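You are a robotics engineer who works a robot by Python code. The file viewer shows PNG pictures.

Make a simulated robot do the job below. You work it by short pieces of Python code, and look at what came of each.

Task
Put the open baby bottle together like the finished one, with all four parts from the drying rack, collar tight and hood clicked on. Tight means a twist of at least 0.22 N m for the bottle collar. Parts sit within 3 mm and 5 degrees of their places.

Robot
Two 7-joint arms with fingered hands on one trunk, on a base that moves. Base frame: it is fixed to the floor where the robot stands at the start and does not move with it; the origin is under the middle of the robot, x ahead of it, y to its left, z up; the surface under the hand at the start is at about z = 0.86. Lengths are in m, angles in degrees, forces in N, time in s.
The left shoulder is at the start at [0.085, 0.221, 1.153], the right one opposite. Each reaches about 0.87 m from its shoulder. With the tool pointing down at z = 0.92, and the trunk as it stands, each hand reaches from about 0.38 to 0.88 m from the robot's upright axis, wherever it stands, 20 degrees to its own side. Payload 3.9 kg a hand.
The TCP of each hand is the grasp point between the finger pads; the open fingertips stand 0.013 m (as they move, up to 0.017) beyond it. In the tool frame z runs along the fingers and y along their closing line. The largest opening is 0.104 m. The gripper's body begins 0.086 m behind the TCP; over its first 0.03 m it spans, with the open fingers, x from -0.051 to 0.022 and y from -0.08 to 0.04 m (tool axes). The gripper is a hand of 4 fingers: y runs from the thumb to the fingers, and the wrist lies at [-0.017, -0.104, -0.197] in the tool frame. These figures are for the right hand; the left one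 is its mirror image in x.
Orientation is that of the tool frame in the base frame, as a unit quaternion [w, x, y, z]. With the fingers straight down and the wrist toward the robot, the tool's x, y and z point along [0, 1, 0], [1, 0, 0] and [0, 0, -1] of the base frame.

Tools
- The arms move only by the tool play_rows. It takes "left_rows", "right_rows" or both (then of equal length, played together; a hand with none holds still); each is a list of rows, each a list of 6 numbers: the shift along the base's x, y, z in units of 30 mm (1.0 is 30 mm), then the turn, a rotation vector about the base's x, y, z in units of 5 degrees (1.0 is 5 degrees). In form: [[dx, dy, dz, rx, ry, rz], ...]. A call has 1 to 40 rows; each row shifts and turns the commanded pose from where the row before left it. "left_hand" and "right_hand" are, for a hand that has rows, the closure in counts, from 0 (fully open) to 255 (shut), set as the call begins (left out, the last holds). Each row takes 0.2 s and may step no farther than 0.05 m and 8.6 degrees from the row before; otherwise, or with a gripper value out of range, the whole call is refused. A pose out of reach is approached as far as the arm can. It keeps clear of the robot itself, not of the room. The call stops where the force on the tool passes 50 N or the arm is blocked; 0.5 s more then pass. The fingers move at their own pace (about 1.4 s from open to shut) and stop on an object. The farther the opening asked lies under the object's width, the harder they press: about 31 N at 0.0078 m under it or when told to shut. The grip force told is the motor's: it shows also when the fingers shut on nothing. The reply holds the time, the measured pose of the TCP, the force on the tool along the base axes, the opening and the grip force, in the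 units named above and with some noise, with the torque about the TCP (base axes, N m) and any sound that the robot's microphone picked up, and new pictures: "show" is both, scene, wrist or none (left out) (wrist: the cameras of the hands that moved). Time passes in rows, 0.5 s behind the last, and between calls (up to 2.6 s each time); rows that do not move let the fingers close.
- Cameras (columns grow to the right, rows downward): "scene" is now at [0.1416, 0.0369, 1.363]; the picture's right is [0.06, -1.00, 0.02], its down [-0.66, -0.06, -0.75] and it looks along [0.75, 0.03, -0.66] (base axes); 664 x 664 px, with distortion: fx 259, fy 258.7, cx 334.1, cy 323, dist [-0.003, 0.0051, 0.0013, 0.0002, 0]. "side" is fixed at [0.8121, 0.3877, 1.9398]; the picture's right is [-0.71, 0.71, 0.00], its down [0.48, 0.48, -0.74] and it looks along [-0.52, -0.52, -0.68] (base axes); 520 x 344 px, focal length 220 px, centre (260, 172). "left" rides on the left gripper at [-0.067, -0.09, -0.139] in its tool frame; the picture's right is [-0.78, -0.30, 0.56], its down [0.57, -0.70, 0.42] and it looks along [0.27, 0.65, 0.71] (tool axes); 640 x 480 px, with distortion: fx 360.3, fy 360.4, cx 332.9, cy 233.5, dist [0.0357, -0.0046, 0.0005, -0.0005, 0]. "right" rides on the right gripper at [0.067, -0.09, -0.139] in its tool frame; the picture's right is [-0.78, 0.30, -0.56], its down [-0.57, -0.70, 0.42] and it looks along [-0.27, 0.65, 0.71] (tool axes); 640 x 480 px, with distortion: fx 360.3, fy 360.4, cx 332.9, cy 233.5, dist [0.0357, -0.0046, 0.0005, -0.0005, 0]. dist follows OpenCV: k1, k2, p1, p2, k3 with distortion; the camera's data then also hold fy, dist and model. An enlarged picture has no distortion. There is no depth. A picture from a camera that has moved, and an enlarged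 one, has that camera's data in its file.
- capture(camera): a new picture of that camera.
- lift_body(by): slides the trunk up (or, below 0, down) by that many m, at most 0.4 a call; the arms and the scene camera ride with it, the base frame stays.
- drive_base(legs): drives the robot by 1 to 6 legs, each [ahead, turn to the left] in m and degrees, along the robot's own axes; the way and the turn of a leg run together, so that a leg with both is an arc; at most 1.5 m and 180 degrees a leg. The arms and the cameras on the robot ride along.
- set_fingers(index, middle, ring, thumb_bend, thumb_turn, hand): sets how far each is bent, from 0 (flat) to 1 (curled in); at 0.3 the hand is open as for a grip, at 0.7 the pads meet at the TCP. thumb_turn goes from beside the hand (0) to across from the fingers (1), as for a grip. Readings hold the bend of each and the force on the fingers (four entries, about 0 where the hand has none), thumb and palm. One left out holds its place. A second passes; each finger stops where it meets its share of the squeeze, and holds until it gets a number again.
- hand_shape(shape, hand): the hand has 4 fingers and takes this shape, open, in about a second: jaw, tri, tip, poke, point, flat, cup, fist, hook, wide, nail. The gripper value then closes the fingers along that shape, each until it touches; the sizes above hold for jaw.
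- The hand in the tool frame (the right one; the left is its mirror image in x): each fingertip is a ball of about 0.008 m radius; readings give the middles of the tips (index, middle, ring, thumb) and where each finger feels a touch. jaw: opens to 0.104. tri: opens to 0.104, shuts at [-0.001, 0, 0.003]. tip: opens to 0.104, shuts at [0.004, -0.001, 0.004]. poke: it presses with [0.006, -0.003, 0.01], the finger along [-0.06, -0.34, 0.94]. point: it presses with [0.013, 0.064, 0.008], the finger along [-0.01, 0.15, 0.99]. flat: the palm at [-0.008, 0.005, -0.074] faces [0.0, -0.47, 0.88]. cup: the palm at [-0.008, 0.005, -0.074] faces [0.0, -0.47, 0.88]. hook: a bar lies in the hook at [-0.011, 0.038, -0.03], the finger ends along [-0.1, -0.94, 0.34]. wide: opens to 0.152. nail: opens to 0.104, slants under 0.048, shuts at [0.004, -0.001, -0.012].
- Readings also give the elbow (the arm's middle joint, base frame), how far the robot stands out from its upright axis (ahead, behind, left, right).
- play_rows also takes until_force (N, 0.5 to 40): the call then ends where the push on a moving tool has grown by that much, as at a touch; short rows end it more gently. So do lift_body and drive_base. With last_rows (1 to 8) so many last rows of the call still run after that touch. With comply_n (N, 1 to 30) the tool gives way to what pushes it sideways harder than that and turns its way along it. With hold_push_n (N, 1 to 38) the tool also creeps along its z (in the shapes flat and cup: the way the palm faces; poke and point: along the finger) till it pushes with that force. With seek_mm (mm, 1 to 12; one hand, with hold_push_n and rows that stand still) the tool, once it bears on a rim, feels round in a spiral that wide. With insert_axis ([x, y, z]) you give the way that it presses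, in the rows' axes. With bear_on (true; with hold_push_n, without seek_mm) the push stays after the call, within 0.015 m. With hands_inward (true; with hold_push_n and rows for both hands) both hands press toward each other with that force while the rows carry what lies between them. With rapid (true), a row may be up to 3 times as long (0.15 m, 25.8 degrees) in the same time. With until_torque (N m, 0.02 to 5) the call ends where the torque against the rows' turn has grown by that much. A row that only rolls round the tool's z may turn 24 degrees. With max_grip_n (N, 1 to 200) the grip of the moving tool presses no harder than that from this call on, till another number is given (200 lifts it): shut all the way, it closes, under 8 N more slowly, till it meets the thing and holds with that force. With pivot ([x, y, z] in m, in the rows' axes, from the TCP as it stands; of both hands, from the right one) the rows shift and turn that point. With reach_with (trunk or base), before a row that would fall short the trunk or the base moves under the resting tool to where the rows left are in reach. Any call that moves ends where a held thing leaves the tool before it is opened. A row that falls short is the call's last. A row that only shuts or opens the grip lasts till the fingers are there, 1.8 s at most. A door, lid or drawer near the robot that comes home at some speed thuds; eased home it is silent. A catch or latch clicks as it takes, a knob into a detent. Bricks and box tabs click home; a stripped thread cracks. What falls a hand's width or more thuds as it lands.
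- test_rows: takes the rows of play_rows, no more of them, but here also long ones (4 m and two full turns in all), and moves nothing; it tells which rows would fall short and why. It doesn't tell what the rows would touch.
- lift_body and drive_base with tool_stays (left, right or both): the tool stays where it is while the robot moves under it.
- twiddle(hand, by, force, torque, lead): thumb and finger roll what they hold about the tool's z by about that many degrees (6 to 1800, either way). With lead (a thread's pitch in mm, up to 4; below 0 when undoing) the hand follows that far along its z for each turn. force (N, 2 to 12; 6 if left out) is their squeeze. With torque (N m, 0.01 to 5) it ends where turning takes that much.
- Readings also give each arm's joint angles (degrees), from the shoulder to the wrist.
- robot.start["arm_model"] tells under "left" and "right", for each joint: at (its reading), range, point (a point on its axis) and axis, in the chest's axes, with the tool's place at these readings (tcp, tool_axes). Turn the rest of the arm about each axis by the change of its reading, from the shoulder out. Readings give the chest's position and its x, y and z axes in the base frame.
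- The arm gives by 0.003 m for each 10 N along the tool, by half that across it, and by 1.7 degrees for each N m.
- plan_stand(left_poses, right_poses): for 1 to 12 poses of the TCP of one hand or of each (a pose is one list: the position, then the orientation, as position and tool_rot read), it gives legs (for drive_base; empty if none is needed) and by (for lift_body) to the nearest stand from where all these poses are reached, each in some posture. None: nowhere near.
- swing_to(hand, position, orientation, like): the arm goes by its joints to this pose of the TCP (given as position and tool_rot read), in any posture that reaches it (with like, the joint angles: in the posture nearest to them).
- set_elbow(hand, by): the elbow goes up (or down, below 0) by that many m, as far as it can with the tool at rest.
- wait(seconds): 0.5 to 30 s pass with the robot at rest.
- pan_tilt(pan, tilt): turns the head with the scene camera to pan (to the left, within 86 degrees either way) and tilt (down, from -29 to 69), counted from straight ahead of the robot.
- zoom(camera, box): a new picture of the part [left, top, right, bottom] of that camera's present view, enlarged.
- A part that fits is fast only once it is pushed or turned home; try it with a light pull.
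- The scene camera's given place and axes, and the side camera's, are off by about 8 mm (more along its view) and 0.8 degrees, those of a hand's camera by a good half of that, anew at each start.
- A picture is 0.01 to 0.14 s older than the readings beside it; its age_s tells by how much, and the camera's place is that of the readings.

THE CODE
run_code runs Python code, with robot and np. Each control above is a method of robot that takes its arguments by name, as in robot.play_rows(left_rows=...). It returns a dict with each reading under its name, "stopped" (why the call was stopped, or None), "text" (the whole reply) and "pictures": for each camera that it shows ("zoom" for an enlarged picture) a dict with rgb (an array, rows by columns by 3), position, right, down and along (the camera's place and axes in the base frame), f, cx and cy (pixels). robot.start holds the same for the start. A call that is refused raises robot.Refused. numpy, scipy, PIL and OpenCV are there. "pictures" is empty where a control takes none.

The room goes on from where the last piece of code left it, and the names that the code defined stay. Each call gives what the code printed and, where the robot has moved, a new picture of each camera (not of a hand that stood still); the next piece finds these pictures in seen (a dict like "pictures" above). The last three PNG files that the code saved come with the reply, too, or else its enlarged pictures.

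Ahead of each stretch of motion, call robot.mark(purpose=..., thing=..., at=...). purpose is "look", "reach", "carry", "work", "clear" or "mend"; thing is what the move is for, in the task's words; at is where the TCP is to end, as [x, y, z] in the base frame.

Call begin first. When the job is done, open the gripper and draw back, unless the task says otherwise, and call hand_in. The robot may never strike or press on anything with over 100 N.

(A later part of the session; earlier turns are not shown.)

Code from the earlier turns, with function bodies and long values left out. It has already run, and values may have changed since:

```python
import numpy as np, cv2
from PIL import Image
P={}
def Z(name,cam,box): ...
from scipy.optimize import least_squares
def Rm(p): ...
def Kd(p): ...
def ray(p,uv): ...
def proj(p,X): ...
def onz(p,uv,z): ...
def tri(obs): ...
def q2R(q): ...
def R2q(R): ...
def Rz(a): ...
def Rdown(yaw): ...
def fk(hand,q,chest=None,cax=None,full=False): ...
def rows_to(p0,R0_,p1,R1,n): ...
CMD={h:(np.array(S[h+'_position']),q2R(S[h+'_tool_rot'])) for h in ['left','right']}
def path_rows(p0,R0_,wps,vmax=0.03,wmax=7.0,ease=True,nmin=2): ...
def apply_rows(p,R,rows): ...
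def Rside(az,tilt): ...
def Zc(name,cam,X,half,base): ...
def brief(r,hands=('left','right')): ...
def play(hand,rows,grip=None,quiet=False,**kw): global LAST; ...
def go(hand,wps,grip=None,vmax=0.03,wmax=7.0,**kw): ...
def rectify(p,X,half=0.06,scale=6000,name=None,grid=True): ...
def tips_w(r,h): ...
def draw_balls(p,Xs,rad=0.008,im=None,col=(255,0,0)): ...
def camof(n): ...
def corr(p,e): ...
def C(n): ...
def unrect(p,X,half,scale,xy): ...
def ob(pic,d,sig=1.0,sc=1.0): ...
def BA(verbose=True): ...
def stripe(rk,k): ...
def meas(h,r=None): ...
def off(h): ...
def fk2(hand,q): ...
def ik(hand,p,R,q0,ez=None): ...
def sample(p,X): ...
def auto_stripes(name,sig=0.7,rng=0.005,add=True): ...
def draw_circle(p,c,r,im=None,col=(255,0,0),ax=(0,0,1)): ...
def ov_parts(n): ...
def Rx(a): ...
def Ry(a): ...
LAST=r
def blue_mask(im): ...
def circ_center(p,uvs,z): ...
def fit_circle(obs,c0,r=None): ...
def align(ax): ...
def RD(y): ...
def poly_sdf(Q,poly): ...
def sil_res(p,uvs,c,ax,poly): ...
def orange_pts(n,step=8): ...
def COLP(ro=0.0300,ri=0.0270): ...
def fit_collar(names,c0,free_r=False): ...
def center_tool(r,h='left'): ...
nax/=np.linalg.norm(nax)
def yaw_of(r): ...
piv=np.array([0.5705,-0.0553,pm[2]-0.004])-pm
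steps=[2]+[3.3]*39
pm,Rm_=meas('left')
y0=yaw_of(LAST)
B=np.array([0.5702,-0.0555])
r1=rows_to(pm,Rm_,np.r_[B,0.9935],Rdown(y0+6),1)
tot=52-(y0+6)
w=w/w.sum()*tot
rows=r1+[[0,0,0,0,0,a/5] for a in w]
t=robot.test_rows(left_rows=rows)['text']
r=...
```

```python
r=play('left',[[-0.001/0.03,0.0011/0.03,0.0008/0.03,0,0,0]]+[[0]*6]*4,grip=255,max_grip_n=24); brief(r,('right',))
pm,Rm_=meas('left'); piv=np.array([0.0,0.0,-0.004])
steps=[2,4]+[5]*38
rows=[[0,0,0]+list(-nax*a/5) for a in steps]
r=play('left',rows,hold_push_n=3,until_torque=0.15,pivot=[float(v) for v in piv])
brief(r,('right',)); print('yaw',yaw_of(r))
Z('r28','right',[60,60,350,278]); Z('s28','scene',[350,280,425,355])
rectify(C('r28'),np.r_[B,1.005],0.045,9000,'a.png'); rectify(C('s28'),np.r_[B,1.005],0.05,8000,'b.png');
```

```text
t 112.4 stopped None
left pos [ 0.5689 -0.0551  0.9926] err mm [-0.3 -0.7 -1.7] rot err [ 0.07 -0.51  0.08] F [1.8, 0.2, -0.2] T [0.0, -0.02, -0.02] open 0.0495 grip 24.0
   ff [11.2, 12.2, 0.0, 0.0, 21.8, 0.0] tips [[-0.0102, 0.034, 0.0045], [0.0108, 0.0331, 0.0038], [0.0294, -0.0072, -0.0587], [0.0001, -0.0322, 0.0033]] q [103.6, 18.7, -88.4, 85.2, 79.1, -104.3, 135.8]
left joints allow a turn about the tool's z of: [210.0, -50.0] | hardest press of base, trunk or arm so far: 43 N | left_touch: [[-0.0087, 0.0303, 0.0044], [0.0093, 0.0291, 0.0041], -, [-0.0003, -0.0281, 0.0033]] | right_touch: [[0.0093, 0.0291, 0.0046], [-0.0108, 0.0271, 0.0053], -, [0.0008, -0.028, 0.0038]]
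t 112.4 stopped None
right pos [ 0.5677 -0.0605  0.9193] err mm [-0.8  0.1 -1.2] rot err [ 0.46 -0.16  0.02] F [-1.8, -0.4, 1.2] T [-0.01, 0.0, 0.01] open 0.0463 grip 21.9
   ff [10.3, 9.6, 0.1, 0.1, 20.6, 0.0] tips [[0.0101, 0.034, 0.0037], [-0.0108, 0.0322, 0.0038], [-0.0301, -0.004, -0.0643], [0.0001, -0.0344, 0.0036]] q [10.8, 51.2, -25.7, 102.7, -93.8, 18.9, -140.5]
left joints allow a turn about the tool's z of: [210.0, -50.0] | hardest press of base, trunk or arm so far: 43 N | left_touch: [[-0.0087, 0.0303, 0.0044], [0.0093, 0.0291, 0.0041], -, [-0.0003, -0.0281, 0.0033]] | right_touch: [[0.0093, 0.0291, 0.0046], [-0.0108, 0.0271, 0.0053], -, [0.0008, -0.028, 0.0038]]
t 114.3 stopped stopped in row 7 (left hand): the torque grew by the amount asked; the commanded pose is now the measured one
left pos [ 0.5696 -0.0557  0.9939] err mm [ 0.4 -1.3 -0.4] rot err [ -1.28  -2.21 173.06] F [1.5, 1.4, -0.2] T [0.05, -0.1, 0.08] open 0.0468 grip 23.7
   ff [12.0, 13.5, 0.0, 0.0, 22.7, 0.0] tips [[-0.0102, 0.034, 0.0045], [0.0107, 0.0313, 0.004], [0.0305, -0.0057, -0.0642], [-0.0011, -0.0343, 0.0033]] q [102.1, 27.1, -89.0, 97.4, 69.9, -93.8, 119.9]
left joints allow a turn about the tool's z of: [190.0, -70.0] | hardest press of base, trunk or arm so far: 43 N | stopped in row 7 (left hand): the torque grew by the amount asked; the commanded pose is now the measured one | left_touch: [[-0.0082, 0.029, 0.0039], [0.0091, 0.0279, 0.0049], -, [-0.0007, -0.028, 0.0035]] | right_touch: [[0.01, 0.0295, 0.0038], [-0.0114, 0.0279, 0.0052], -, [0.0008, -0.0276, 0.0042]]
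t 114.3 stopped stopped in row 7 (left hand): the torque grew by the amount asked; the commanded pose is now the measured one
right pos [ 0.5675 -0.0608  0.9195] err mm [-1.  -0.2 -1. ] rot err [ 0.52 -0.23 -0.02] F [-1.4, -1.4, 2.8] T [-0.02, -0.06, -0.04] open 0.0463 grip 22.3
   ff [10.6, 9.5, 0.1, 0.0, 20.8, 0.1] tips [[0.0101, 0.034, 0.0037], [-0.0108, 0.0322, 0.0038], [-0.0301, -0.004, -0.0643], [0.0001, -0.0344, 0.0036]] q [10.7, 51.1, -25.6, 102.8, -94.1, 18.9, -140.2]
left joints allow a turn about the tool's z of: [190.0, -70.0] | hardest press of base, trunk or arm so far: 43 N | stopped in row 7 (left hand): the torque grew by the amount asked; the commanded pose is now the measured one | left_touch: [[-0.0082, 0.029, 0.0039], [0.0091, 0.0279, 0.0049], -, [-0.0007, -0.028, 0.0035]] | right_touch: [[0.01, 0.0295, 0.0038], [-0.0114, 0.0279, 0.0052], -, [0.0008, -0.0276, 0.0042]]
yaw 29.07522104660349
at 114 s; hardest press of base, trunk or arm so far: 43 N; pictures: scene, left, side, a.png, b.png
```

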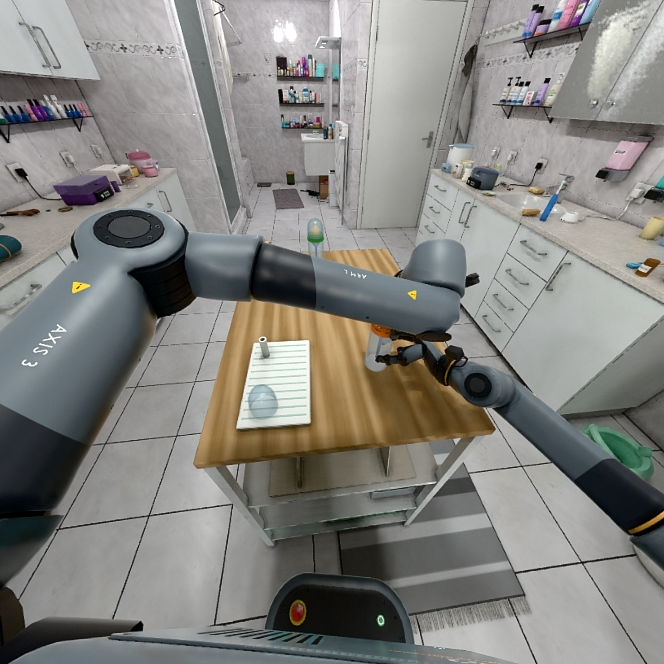

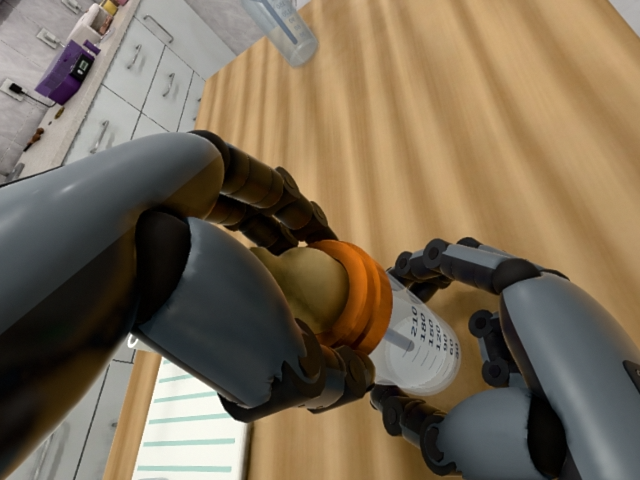

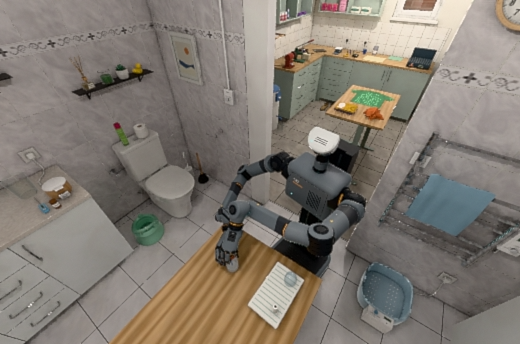

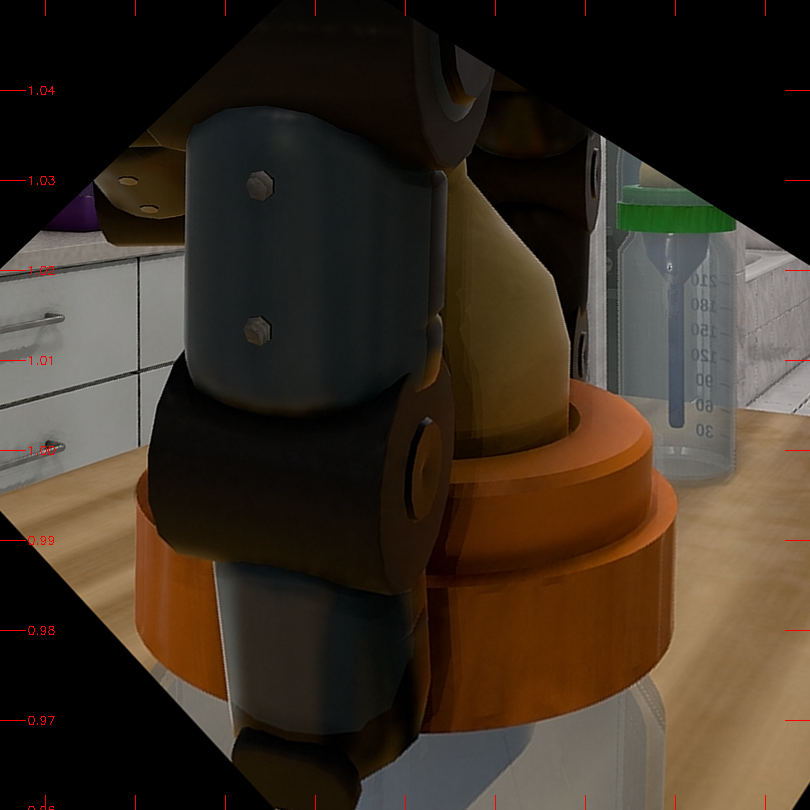

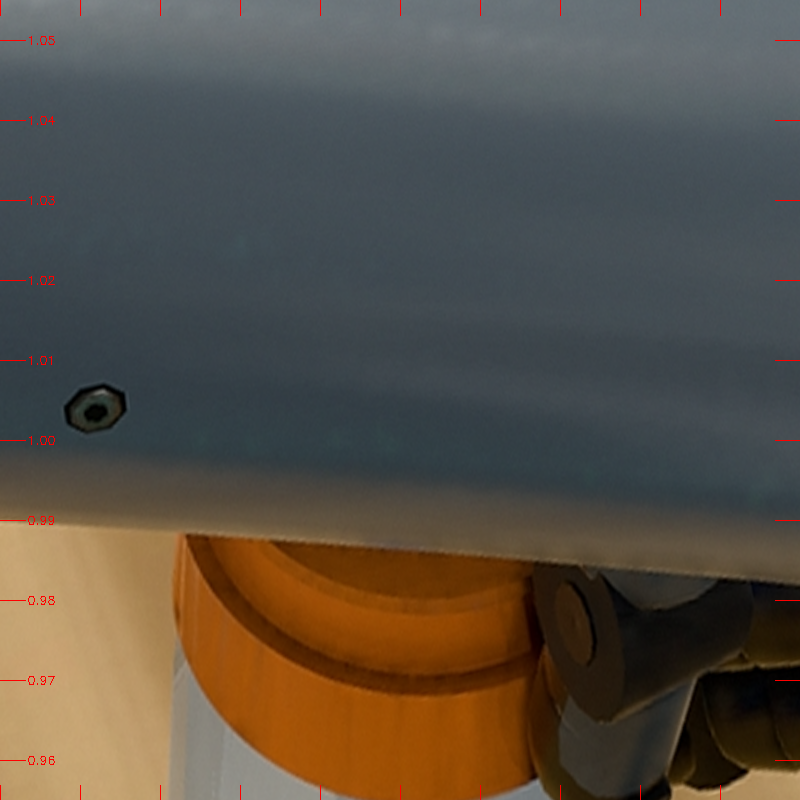

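```python
CMD['left']=meas('left')
def tz(r):
    return r['left_wrist_torque'][2], r['right_wrist_torque'][2]
for i in range(5):
    rows=[[0,0,0]+list(-nax*1.5/5)]*5
    r=play('left',rows,until_torque=0.27,quiet=True)
    print(i,'yaw',round(yaw_of(r),1),'T',r['left_wrist_torque'],r['right_wrist_torque'],'F',r['left_contact_force'],r['stopped'],[l for l in r['text'].split('\n') if 'sound' in l or 'heard' in l or 'crack' in l or 'click' in l])
    if r['stopped'] or r['left_wrist_torque'][2]>0.29: break
brief(r)
Z('r29','right',[150,120,400,330]); Z('l29','left',[240,200,480,400]);
```

```text
0 yaw 22.4 T [0.03, -0.07, 0.27] [-0.02, -0.11, -0.22] F [4.0, -0.4, -0.1] stopped in row 5 (left hand): the torque grew by the amount asked; the commanded pose is now the measured one []
t 117.1 stopped stopped in row 5 (left hand): the torque grew by the amount asked; the commanded pose is now the measured one
left pos [ 0.5665 -0.0551  0.9927] err mm [-3.1  0.6 -1.2] rot err [ 0.02 -0.08  0.85] F [4.0, -0.4, -0.1] T [0.03, -0.07, 0.27] open 0.0464 grip 24.2
   ff [12.0, 14.4, 0.0, 0.1, 22.9, 0.0] tips [[-0.0102, 0.034, 0.0045], [0.0112, 0.0331, 0.004], [0.0301, -0.0036, -0.0637], [-0.0011, -0.033, 0.0037]] q [101.5, 29.6, -89.0, 100.6, 67.5, -90.4, 115.3]
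right pos [ 0.5684 -0.0626  0.9203] err mm [-0.1 -2.  -0.2] rot err [ 0.19 -0.38 -0.63] F [-3.1, 1.2, 1.8] T [-0.02, -0.11, -0.22] open 0.0459 grip 22.2
   ff [10.1, 9.8, 0.0, 0.1, 21.5, 0.0] tips [[0.0101, 0.0324, 0.0036], [-0.0108, 0.0309, 0.0032], [-0.0301, -0.004, -0.0643], [0.0018, -0.034, 0.003]] q [8.5, 47.6, -21.9, 103.1, -98.1, 21.8, -139.8]
left joints allow a turn about the tool's z of: [180.0, -80.0] | hardest press of base, trunk or arm so far: 43 N | stopped in row 5 (left hand): the torque grew by the amount asked; the commanded pose is now the measured one | left_touch: [[-0.0077, 0.0301, 0.0038], [0.0094, 0.0281, 0.0041], -, [-0.0012, -0.028, 0.0041]] | right_touch: [[0.0093, 0.0282, 0.003], [-0.0106, 0.0267, 0.0048], -, [0.0013, -0.0294, 0.004]]
at 117 s; hardest press of base, trunk or arm so far: 43 N; pictures: scene, left, side, 208_zoom.png, 209_zoom.png
```

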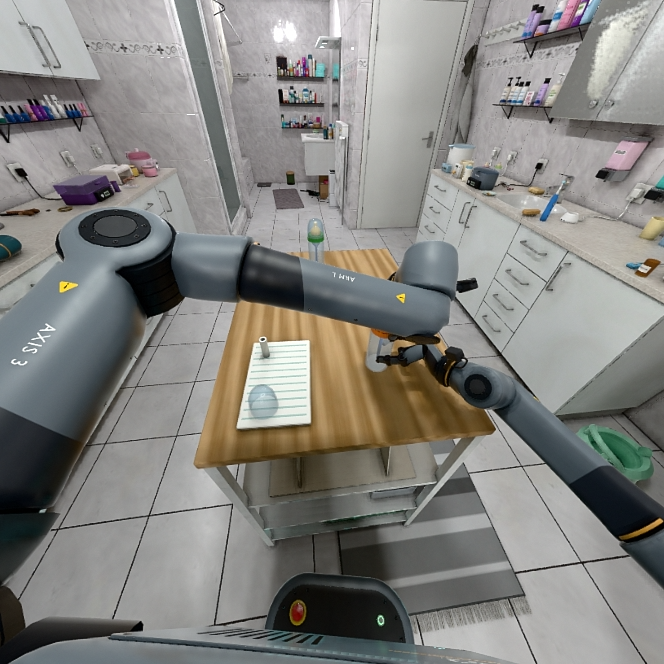

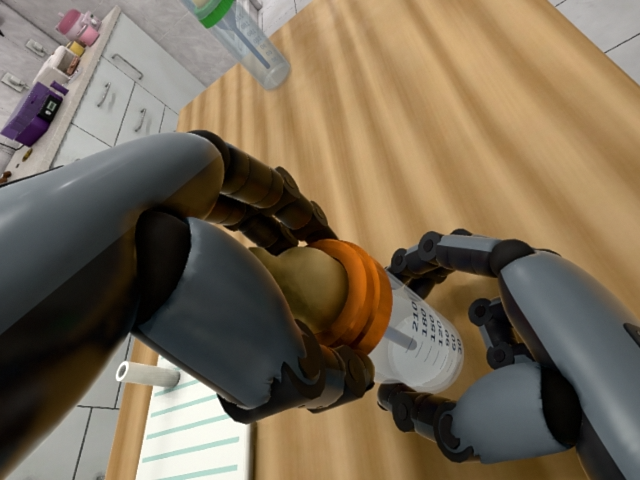

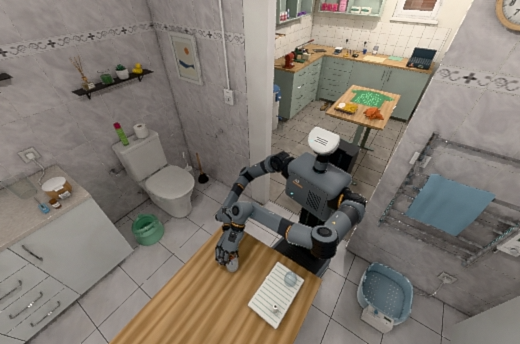

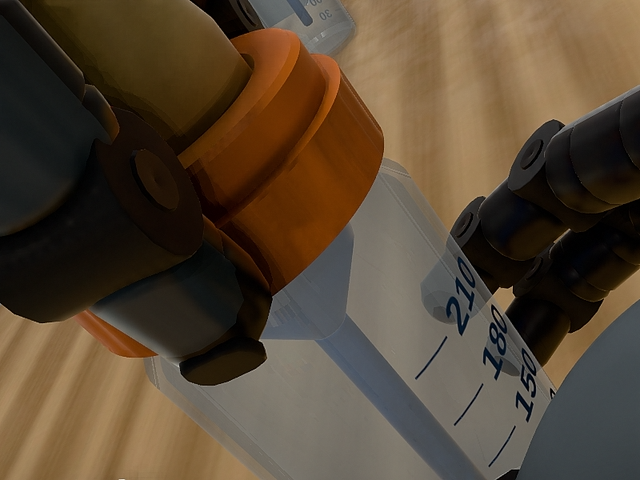

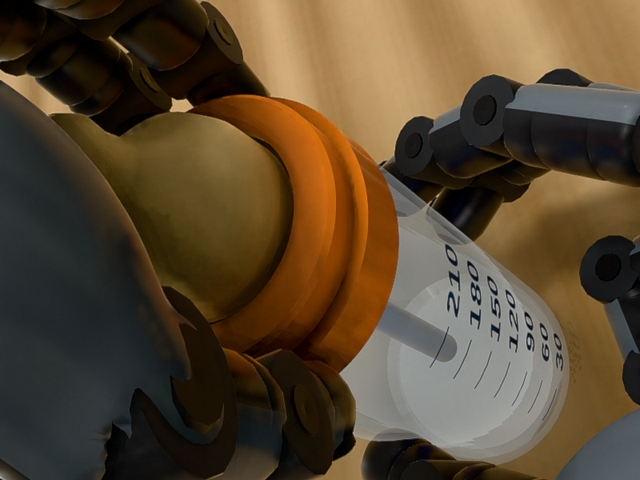

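```python
CMD['left']=meas('left')
rows=[[0,0,0]+list(-nax*0.9/5)]*3+[[0]*6]*2
r=play('left',rows,until_torque=0.15); brief(r,('right',)); print(yaw_of(r))
# hood: base circle from the stored left view and the scene view
Z('s30_hood','scene',[232,372,292,432])
hb_l=[(512,330),(490,385),(440,428),(380,448),(320,448),(260,428)]
print(circ_center(C('l18_hood'),hb_l,0.8716))
Image.fromarray(P['s30_hood']['rgb']).save('a.png')
```

```text
t 119.4 stopped None
left pos [ 0.5668 -0.0554  0.9927] err mm [ 0.3 -0.3  0. ] rot err [-0.15 -0.06  0.31] F [2.4, -0.2, 0.0] T [0.04, -0.03, 0.4] open 0.0464 grip 24.3
   ff [11.8, 15.3, 0.1, 0.0, 23.6, 0.1] tips [[-0.0102, 0.034, 0.0045], [0.0112, 0.0331, 0.004], [0.0301, -0.0036, -0.0637], [0.0001, -0.0332, 0.0028]] q [101.2, 30.5, -89.1, 101.5, 66.6, -89.0, 113.5]
left joints allow a turn about the tool's z of: [180.0, -80.0] | hardest press of base, trunk or arm so far: 43 N | left_touch: [[-0.0079, 0.0285, 0.0032], [0.0086, 0.0282, 0.0041], -, [-0.0003, -0.028, 0.0036]] | right_touch: [[0.0088, 0.0284, 0.0044], [-0.0108, 0.0274, 0.0051], -, [0.0011, -0.0285, 0.0042]]
t 119.4 stopped None
right pos [ 0.5685 -0.0628  0.9203] err mm [ 0.  -2.2 -0.2] rot err [ 0.11 -0.49 -0.9 ] F [-3.3, 0.4, 1.8] T [-0.05, -0.12, -0.38] open 0.0453 grip 22.0
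   ff [8.8, 10.7, 0.1, 0.0, 20.7, 0.1] tips [[0.0101, 0.0324, 0.0036], [-0.0111, 0.0312, 0.0043], [-0.0301, -0.004, -0.0643], [0.0018, -0.034, 0.003]] q [8.5, 47.6, -21.7, 103.3, -98.7, 21.8, -139.2]
left joints allow a turn about the tool's z of: [180.0, -80.0] | hardest press of base, trunk or arm so far: 43 N | left_touch: [[-0.0079, 0.0285, 0.0032], [0.0086, 0.0282, 0.0041], -, [-0.0003, -0.028, 0.0036]] | right_touch: [[0.0088, 0.0284, 0.0044], [-0.0108, 0.0274, 0.0051], -, [0.0011, -0.0285, 0.0042]]
20.04509653820657
(array([0.4234, 0.1964]), np.float64(0.027458564292662524))
at 119 s; hardest press of base, trunk or arm so far: 43 N; pictures: scene, side, a.png
```

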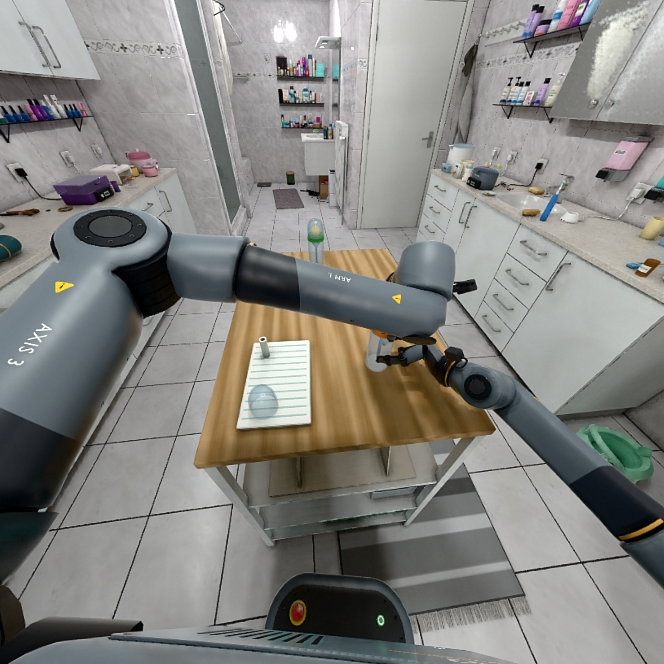

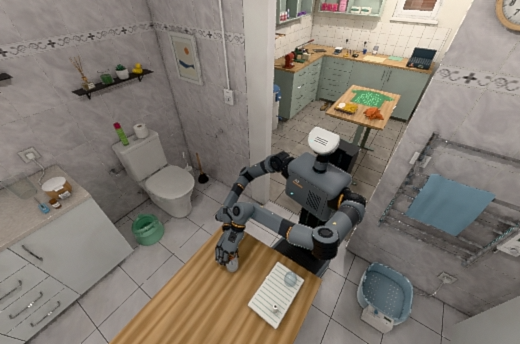

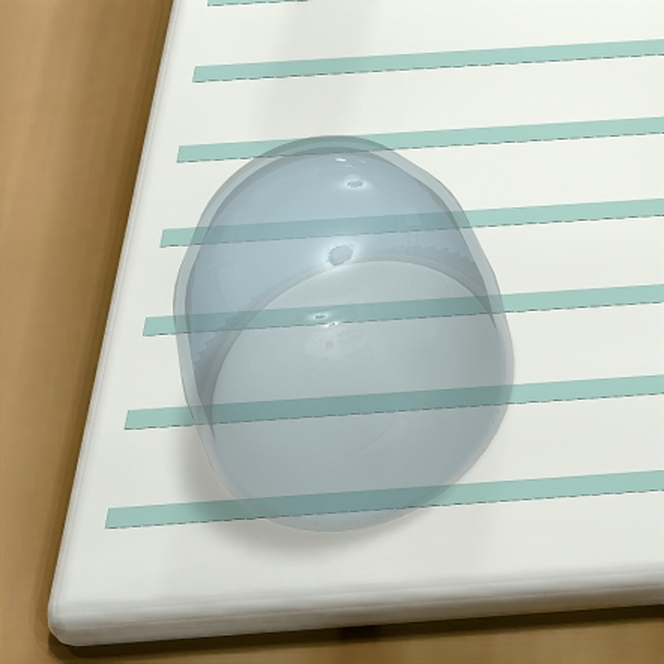

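```python
def HOODP(r=0.029): return np.array([[0,0],[r,0],[r,0.029],[r-0.0018,0.041],[r-0.0075,0.052],[0.012,0.057],[0,0.0575]])
hs=[(174,305),(184,385),(215,475),(260,515),(330,531),(400,520),(460,483),(505,420),(514,370),(497,280),(460,205),(400,155),(335,135),(270,150),(215,190),(186,245)]
hl=[(111,200),(125,140),(175,75),(240,41),(300,35),(360,55),(420,95),(470,165),(505,240),(516,300),(490,385),(440,428),(380,448),(320,448),(260,428),(200,385),(150,320),(122,255)]
for obs in [[('s30_hood',hs)],[('l18_hood',hl)]]:
    f=lambda x: np.concatenate([sil_res(C(n),np.array(u,float),np.array([0.4235+x[0]*1e-3,0.1965+x[1]*1e-3,0.8716]),np.array([0,0,1.]),HOODP(0.029+x[2]*1e-3)) for n,u in obs])
    s=least_squares(f,[0.1,0.1,0.1],diff_step=0.05); print(s.x,np.round(s.fun,1))
    if obs[0][0][0]=='s': Hs=np.array([0.4235,0.1965])+s.x[:2]*1e-3
    else: Hl=np.array([0.4235,0.1965])+s.x[:2]*1e-3
H=(Hs+Hl)/2; print(H)
CMD['left']=meas('left'); p0,Rc=CMD['left']
up=[[0]*6]*2+[[0,0,0.3,0,0,0],[0,0,0.7,0,0,0],[0,0,0.9,0,0,-0.5]]
p1,R1_=apply_rows(p0,Rc,up); RL=RD(-75)
rows=path_rows(p1,R1_,[(p1+[0,0.003,0.028],Rdown(10)),(np.array([0.50,0.08,1.08]),RD(-35)),(np.r_[H[0],H[1]-0.008,1.0],RD(-70)),(np.r_[H,0.955],RL)],vmax=0.035,wmax=8)
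print(len(rows),robot.test_rows(left_rows=up+rows+[[0,0,-0.056/0.03,0,0,0]])['text'][:300])
```

```text
[-0.0351 -5.4973 -0.1647] [-0.7 -0.2  0.5 -0.1 -0.3  0.1  0.2  0.3  0.1  0.3 -0.7 -0.4  0.3  0.3  0.6 -0.3]
[ 0.726  -1.444  -0.5297] [ 0.2  0.5  1.   0.6  0.  -0.4 -1.  -0.7  0.4  0.   0.9  0.7  0.1 -0.5 -0.5  0.6 -0.6 -0.9]
[0.4238 0.193 ]
15 every row is in reach
left fingertips at the last pose, as now bent (base frame): [[0.422, 0.158, 0.896], [0.442, 0.164, 0.896], [0.451, 0.206, 0.964], [0.415, 0.225, 0.896]]
at 119 s; hardest press of base, trunk or arm so far: 43 N; pictures: scene, side
```

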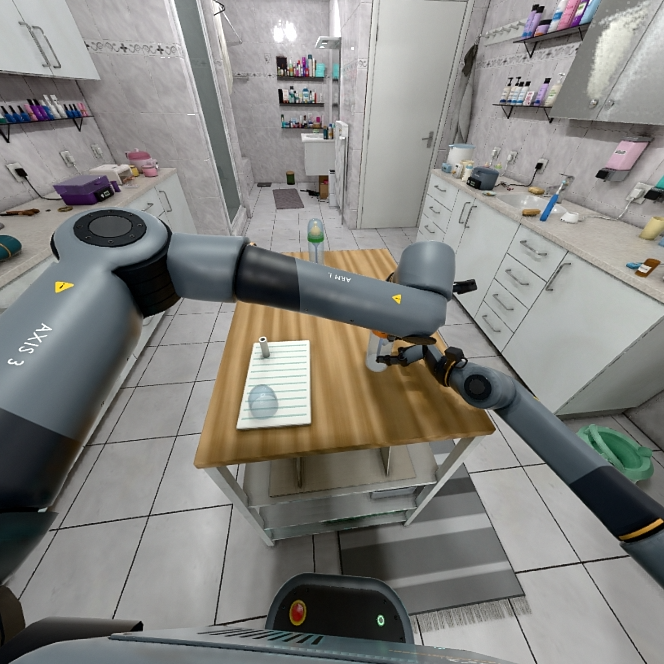

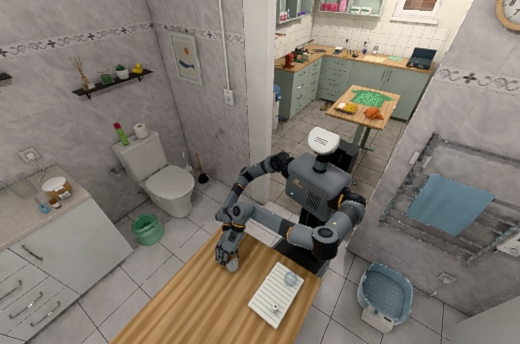

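```python
robot.mark(purpose='clear',thing='collar',at=[float(B[0]),float(B[1]),1.07])
r=play('left',up,grip=60,quiet=True)
robot.mark(purpose='reach',thing='hood',at=[float(H[0]),float(H[1]),0.898])
r=play('left',rows); brief(r,('right',))
Z('l31','left',[270,190,550,410]); Z('s31','scene',[228,362,298,432]); Z('r31','right',[60,60,350,278])
def draw_rev(p,c,poly,im=None,ax=(0,0,1)):
    im=p['rgb'].copy() if im is None else im; ax=np.array(ax,float)
    for rr,h in poly:
        if rr>0: draw_circle(p,np.array(c)+h*ax,rr,im,ax=ax)
    return im
Image.fromarray(draw_rev(C('l31'),np.r_[H,0.8716],HOODP()[1:5])).save('a.png'); Image.fromarray(draw_balls(C('s31'),tips_w(LAST,'left'),im=draw_rev(C('s31'),np.r_[H,0.8716],HOODP()[1:5]))).save('b.png')
rectify(C('r31'),np.r_[B,1.005],0.045,9000,'c.png');
```

```text
t 126.1 stopped None
left pos [0.4229 0.1928 0.9541] err mm [-0.9 -0.2 -0.9] rot err [ 0.23 -0.3  -0.52] F [0.5, 0.3, -0.6] T [0.01, -0.03, -0.04] open 0.081 grip 0.1
   ff [0.0, 0.1, 0.0, 0.1, 0.0, 0.1] tips [[-0.0107, 0.047, 0.0051], [0.011, 0.0474, 0.004], [0.0303, -0.007, -0.054], [0.0, -0.0491, 0.0026]] q [74.1, 101.1, -73.4, 139.7, 116.5, -44.2, -30.1]
left joints allow a turn about the tool's z of: [180.0, -10.0] | hardest press of base, trunk or arm so far: 43 N | right_touch: [[0.0101, 0.0291, 0.0038], [-0.0107, 0.0271, 0.0051], -, [0.0005, -0.0276, 0.0034]]
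t 126.1 stopped None
right pos [ 0.5692 -0.0617  0.9198] err mm [ 0.7 -1.1 -0.7] rot err [ 0.38 -0.26 -0.25] F [0.0, 0.3, 1.8] T [-0.01, 0.04, 0.0] open 0.0457 grip 22.5
   ff [10.6, 10.6, 0.0, 0.0, 20.8, 0.0] tips [[0.0099, 0.0344, 0.004], [-0.011, 0.0315, 0.0038], [-0.0301, -0.004, -0.0643], [-0.0002, -0.0344, 0.0037]] q [8.9, 47.8, -22.0, 102.8, -96.8, 22.1, -140.8]
left joints allow a turn about the tool's z of: [180.0, -10.0] | hardest press of base, trunk or arm so far: 43 N | right_touch: [[0.0101, 0.0291, 0.0038], [-0.0107, 0.0271, 0.0051], -, [0.0005, -0.0276, 0.0034]]
at 126 s; hardest press of base, trunk or arm so far: 43 N; pictures: scene, left, side, a.png, b.png, c.png
```

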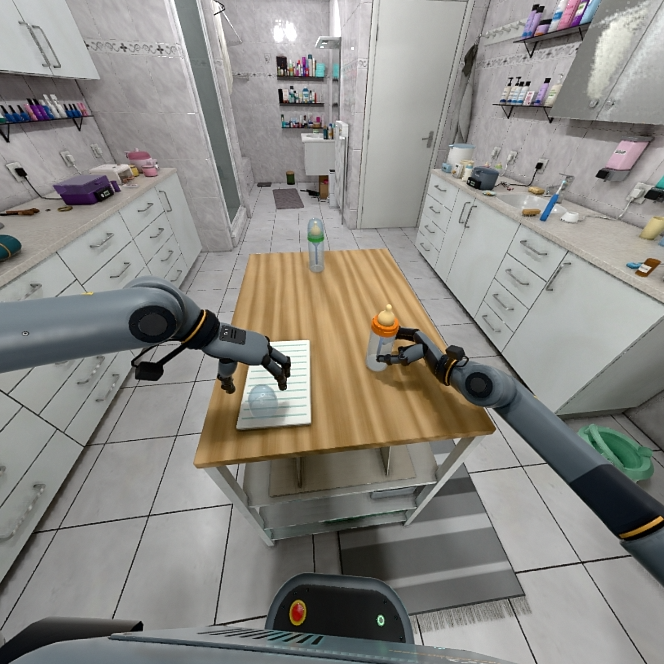

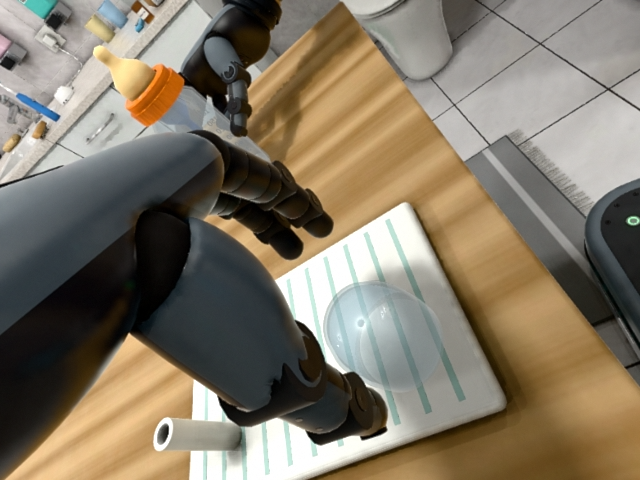

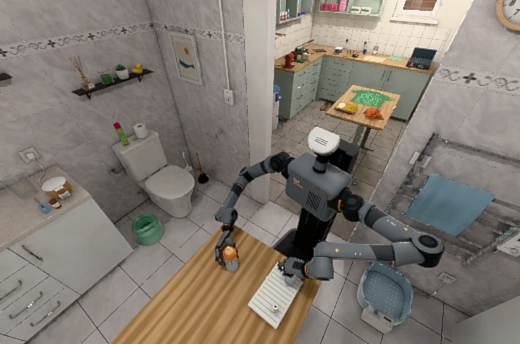

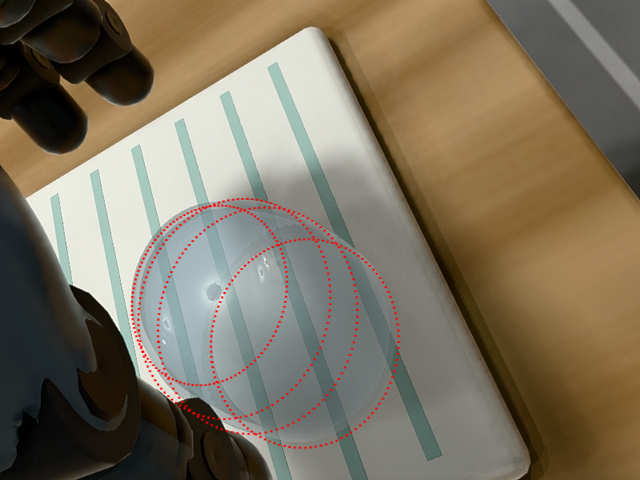

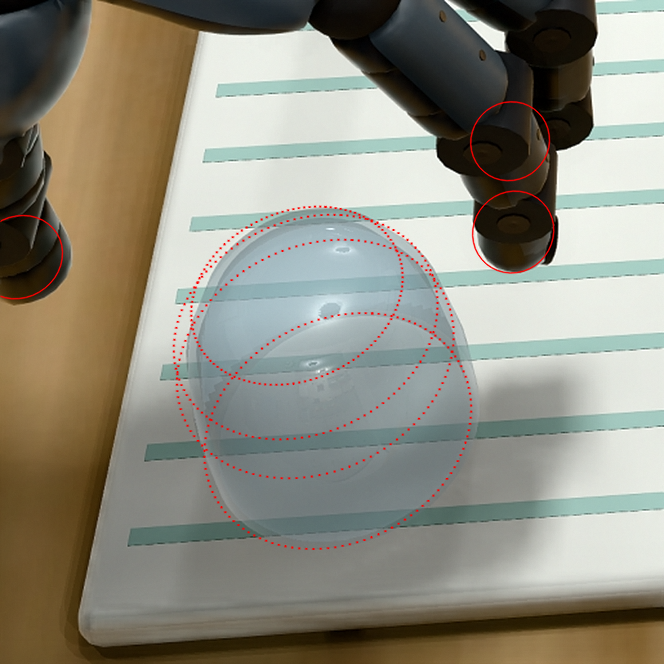

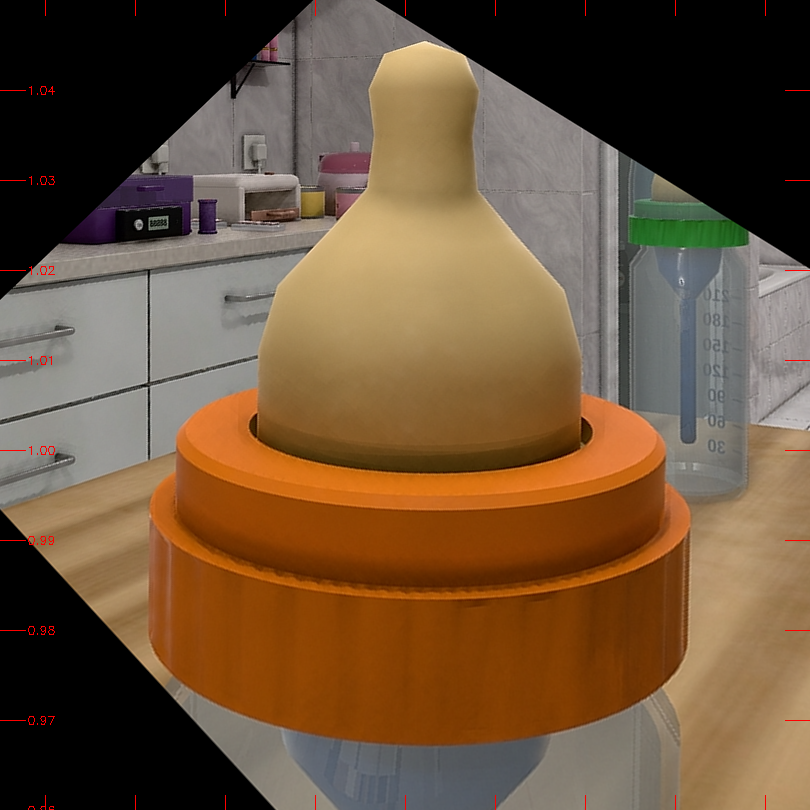

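```python
H=np.array([0.4242,0.1922])
gh=np.r_[H,0.8945]-RL@np.array([0.0005,0.0003,0.0035])
rows=path_rows(*CMD['left'],[(gh+[0.0005,0,0.0005],RL)],vmax=0.018)
t=robot.test_rows(left_rows=rows)['text']; print(t[:100])
if t.startswith('every'):
    r=play('left',rows,grip=72,quiet=True); print(meas('left')[0]-gh,r['left_finger forces'],r['left_contact_force'])
    r=play('left',[[0]*6]*5,grip=255,max_grip_n=16)
    Z('l32','left',[220,190,480,400]); Z('s32','scene',[228,362,298,432])
```

```text
every row is in reach
left fingertips at the last pose, as now bent (base frame): [[0.424, 0.145, 0.
[ 0.0006 -0.0002  0.0019] [0.0, 0.1, 0.1, 0.1, 0.0, 0.1] [0.7, -0.3, -0.1]
t 130.1 stopped None
left pos [0.4242 0.1921 0.9001] err mm [ 0.1 -0.3  1.6] rot err [ 0.23 -0.3  -0.52] F [0.0, 0.2, 0.7] T [-0.01, -0.01, -0.02] open 0.0466 grip 16.1
   ff [8.0, 7.8, 0.1, 0.0, 15.3, 0.0] tips [[-0.0094, 0.0302, 0.004], [0.0108, 0.0316, 0.0037], [0.0299, -0.0054, -0.061], [-0.0001, -0.0347, 0.0028]] q [72.6, 97.4, -82.7, 138.7, 107.6, -37.2, -30.0]
left joints allow a turn about the tool's z of: [180.0, -10.0] | hardest press of base, trunk or arm so far: 43 N | left_touch: [[-0.007, 0.0251, 0.0054], [0.0102, 0.0256, 0.0045], -, [0.0007, -0.0287, 0.0048]] | right_touch: [[0.0106, 0.0284, 0.0044], [-0.0106, 0.0272, 0.0059], -, [0.0006, -0.0275, 0.0046]]
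at 130 s; hardest press of base, trunk or arm so far: 43 N; pictures: scene, left, side, 225_zoom.png, 226_zoom.png
```

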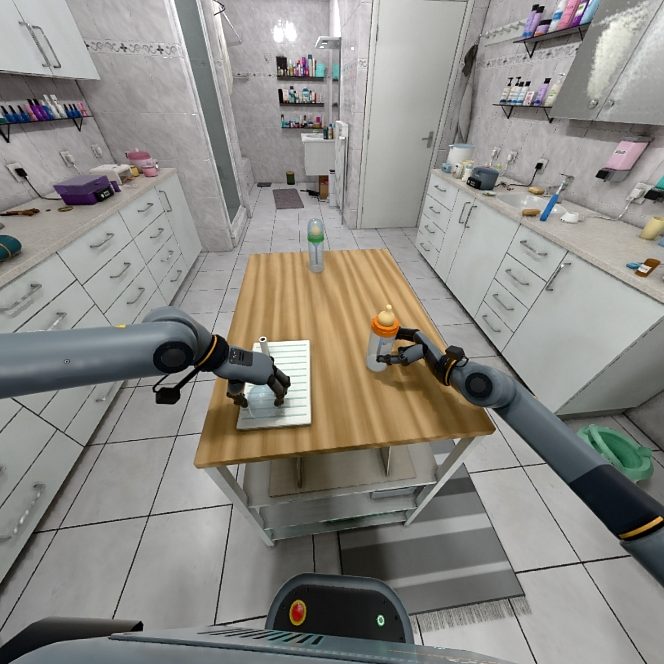

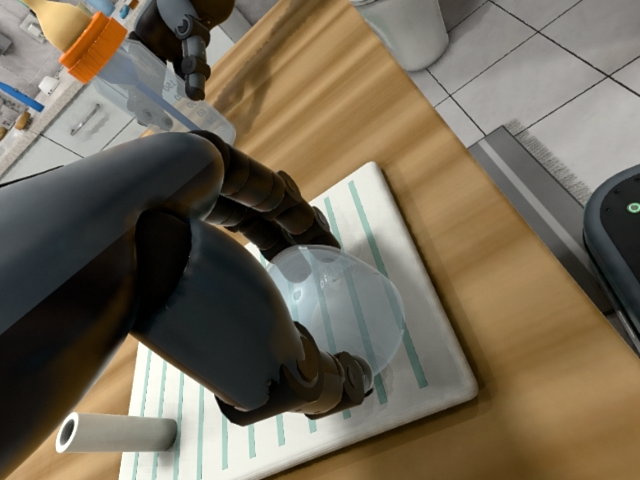

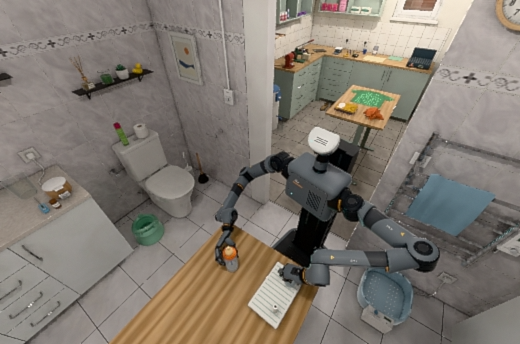

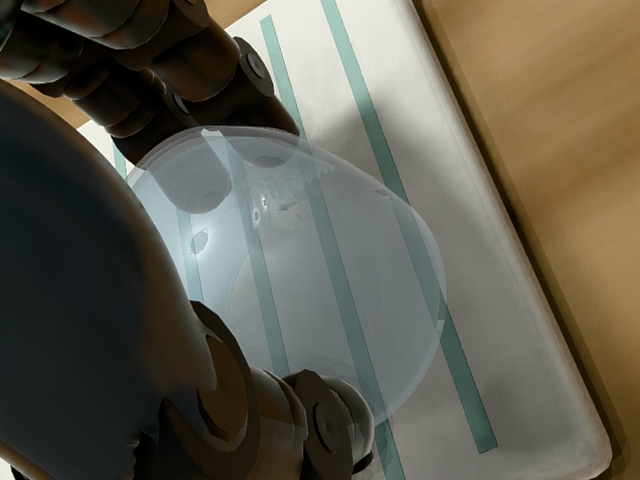

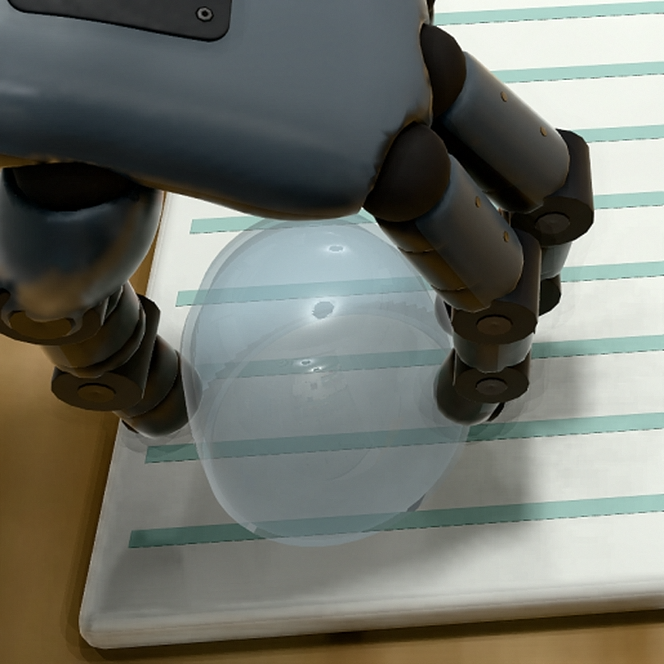

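```python
B=np.array([0.5700,-0.0572])
robot.mark(purpose='carry',thing='hood',at=[float(B[0]),float(B[1]),1.023])
p0,Rc=CMD['left']; c=B-(RL@np.array([0.001,-0.001,0]))[:2]
rows=path_rows(p0,Rc,[(p0+[0,0,0.05],Rc),(np.array([0.46,0.13,1.05]),RL),(np.array([0.535,0.01,1.108]),RL),(np.r_[c,1.098],RL)],vmax=0.033)
rows+=[[0,0,-0.012/0.03,0,0,0],[0,0,-0.018/0.03,0,0,0],[0,0,-0.016/0.03,0,0,0],[0,0,-0.008/0.03,0,0,0]]
t=robot.test_rows(left_rows=rows)['text']; print(t[:100])
if t.startswith('every'):
    r=play('left',rows)
    Z('l33','left',[220,190,480,400]); Z('r33','right',[20,20,350,268]); Z('s33','scene',[350,272,428,350])
    _,ur=rectify(C('r33'),np.r_[B,1.015],0.045,9000,'a.png'); _,us=rectify(C('s33'),np.r_[B,1.015],0.055,8000,'b.png'); _,ul=rectify(C('l33'),np.r_[B,1.01],0.06,7000,'c.png'); print(ur,us,ul)
```

```text
every row is in reach
left fingertips at the last pose, as now bent (base frame): [[0.567, -0.089, 1
t 134.4 stopped None
left pos [ 0.5673 -0.058   1.0455] err mm [-2.   0.4  1.5] rot err [ 0.1  -0.21 -0.63] F [0.6, -0.4, 0.6] T [0.0, 0.0, 0.0] open 0.0466 grip 15.7
   ff [7.5, 7.5, 0.1, 0.0, 14.9, 0.0] tips [[-0.0094, 0.0302, 0.004], [0.0111, 0.0305, 0.004], [0.029, -0.005, -0.0641], [-0.0005, -0.0351, 0.0028]] q [97.5, 45.7, -78.2, 96.1, 108.2, -51.7, -7.2]
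left joints allow a turn about the tool's z of: [80.0, -170.0] | hardest press of base, trunk or arm so far: 43 N | left_touch: [[-0.0087, 0.0245, 0.0051], [0.0099, 0.0244, 0.0046], -, [-0.0008, -0.0313, 0.0036]] | right_touch: [[0.0097, 0.0292, 0.0045], [-0.0105, 0.0267, 0.0046], -, [0.0003, -0.0275, 0.004]]
[ 0.6424 -0.7663  0.    ] [-0.2053 -0.9787  0.    ] [-0.6078 -0.7941  0.    ]
at 134 s; hardest press of base, trunk or arm so far: 43 N; pictures: scene, left, side, a.png, b.png, c.png
```

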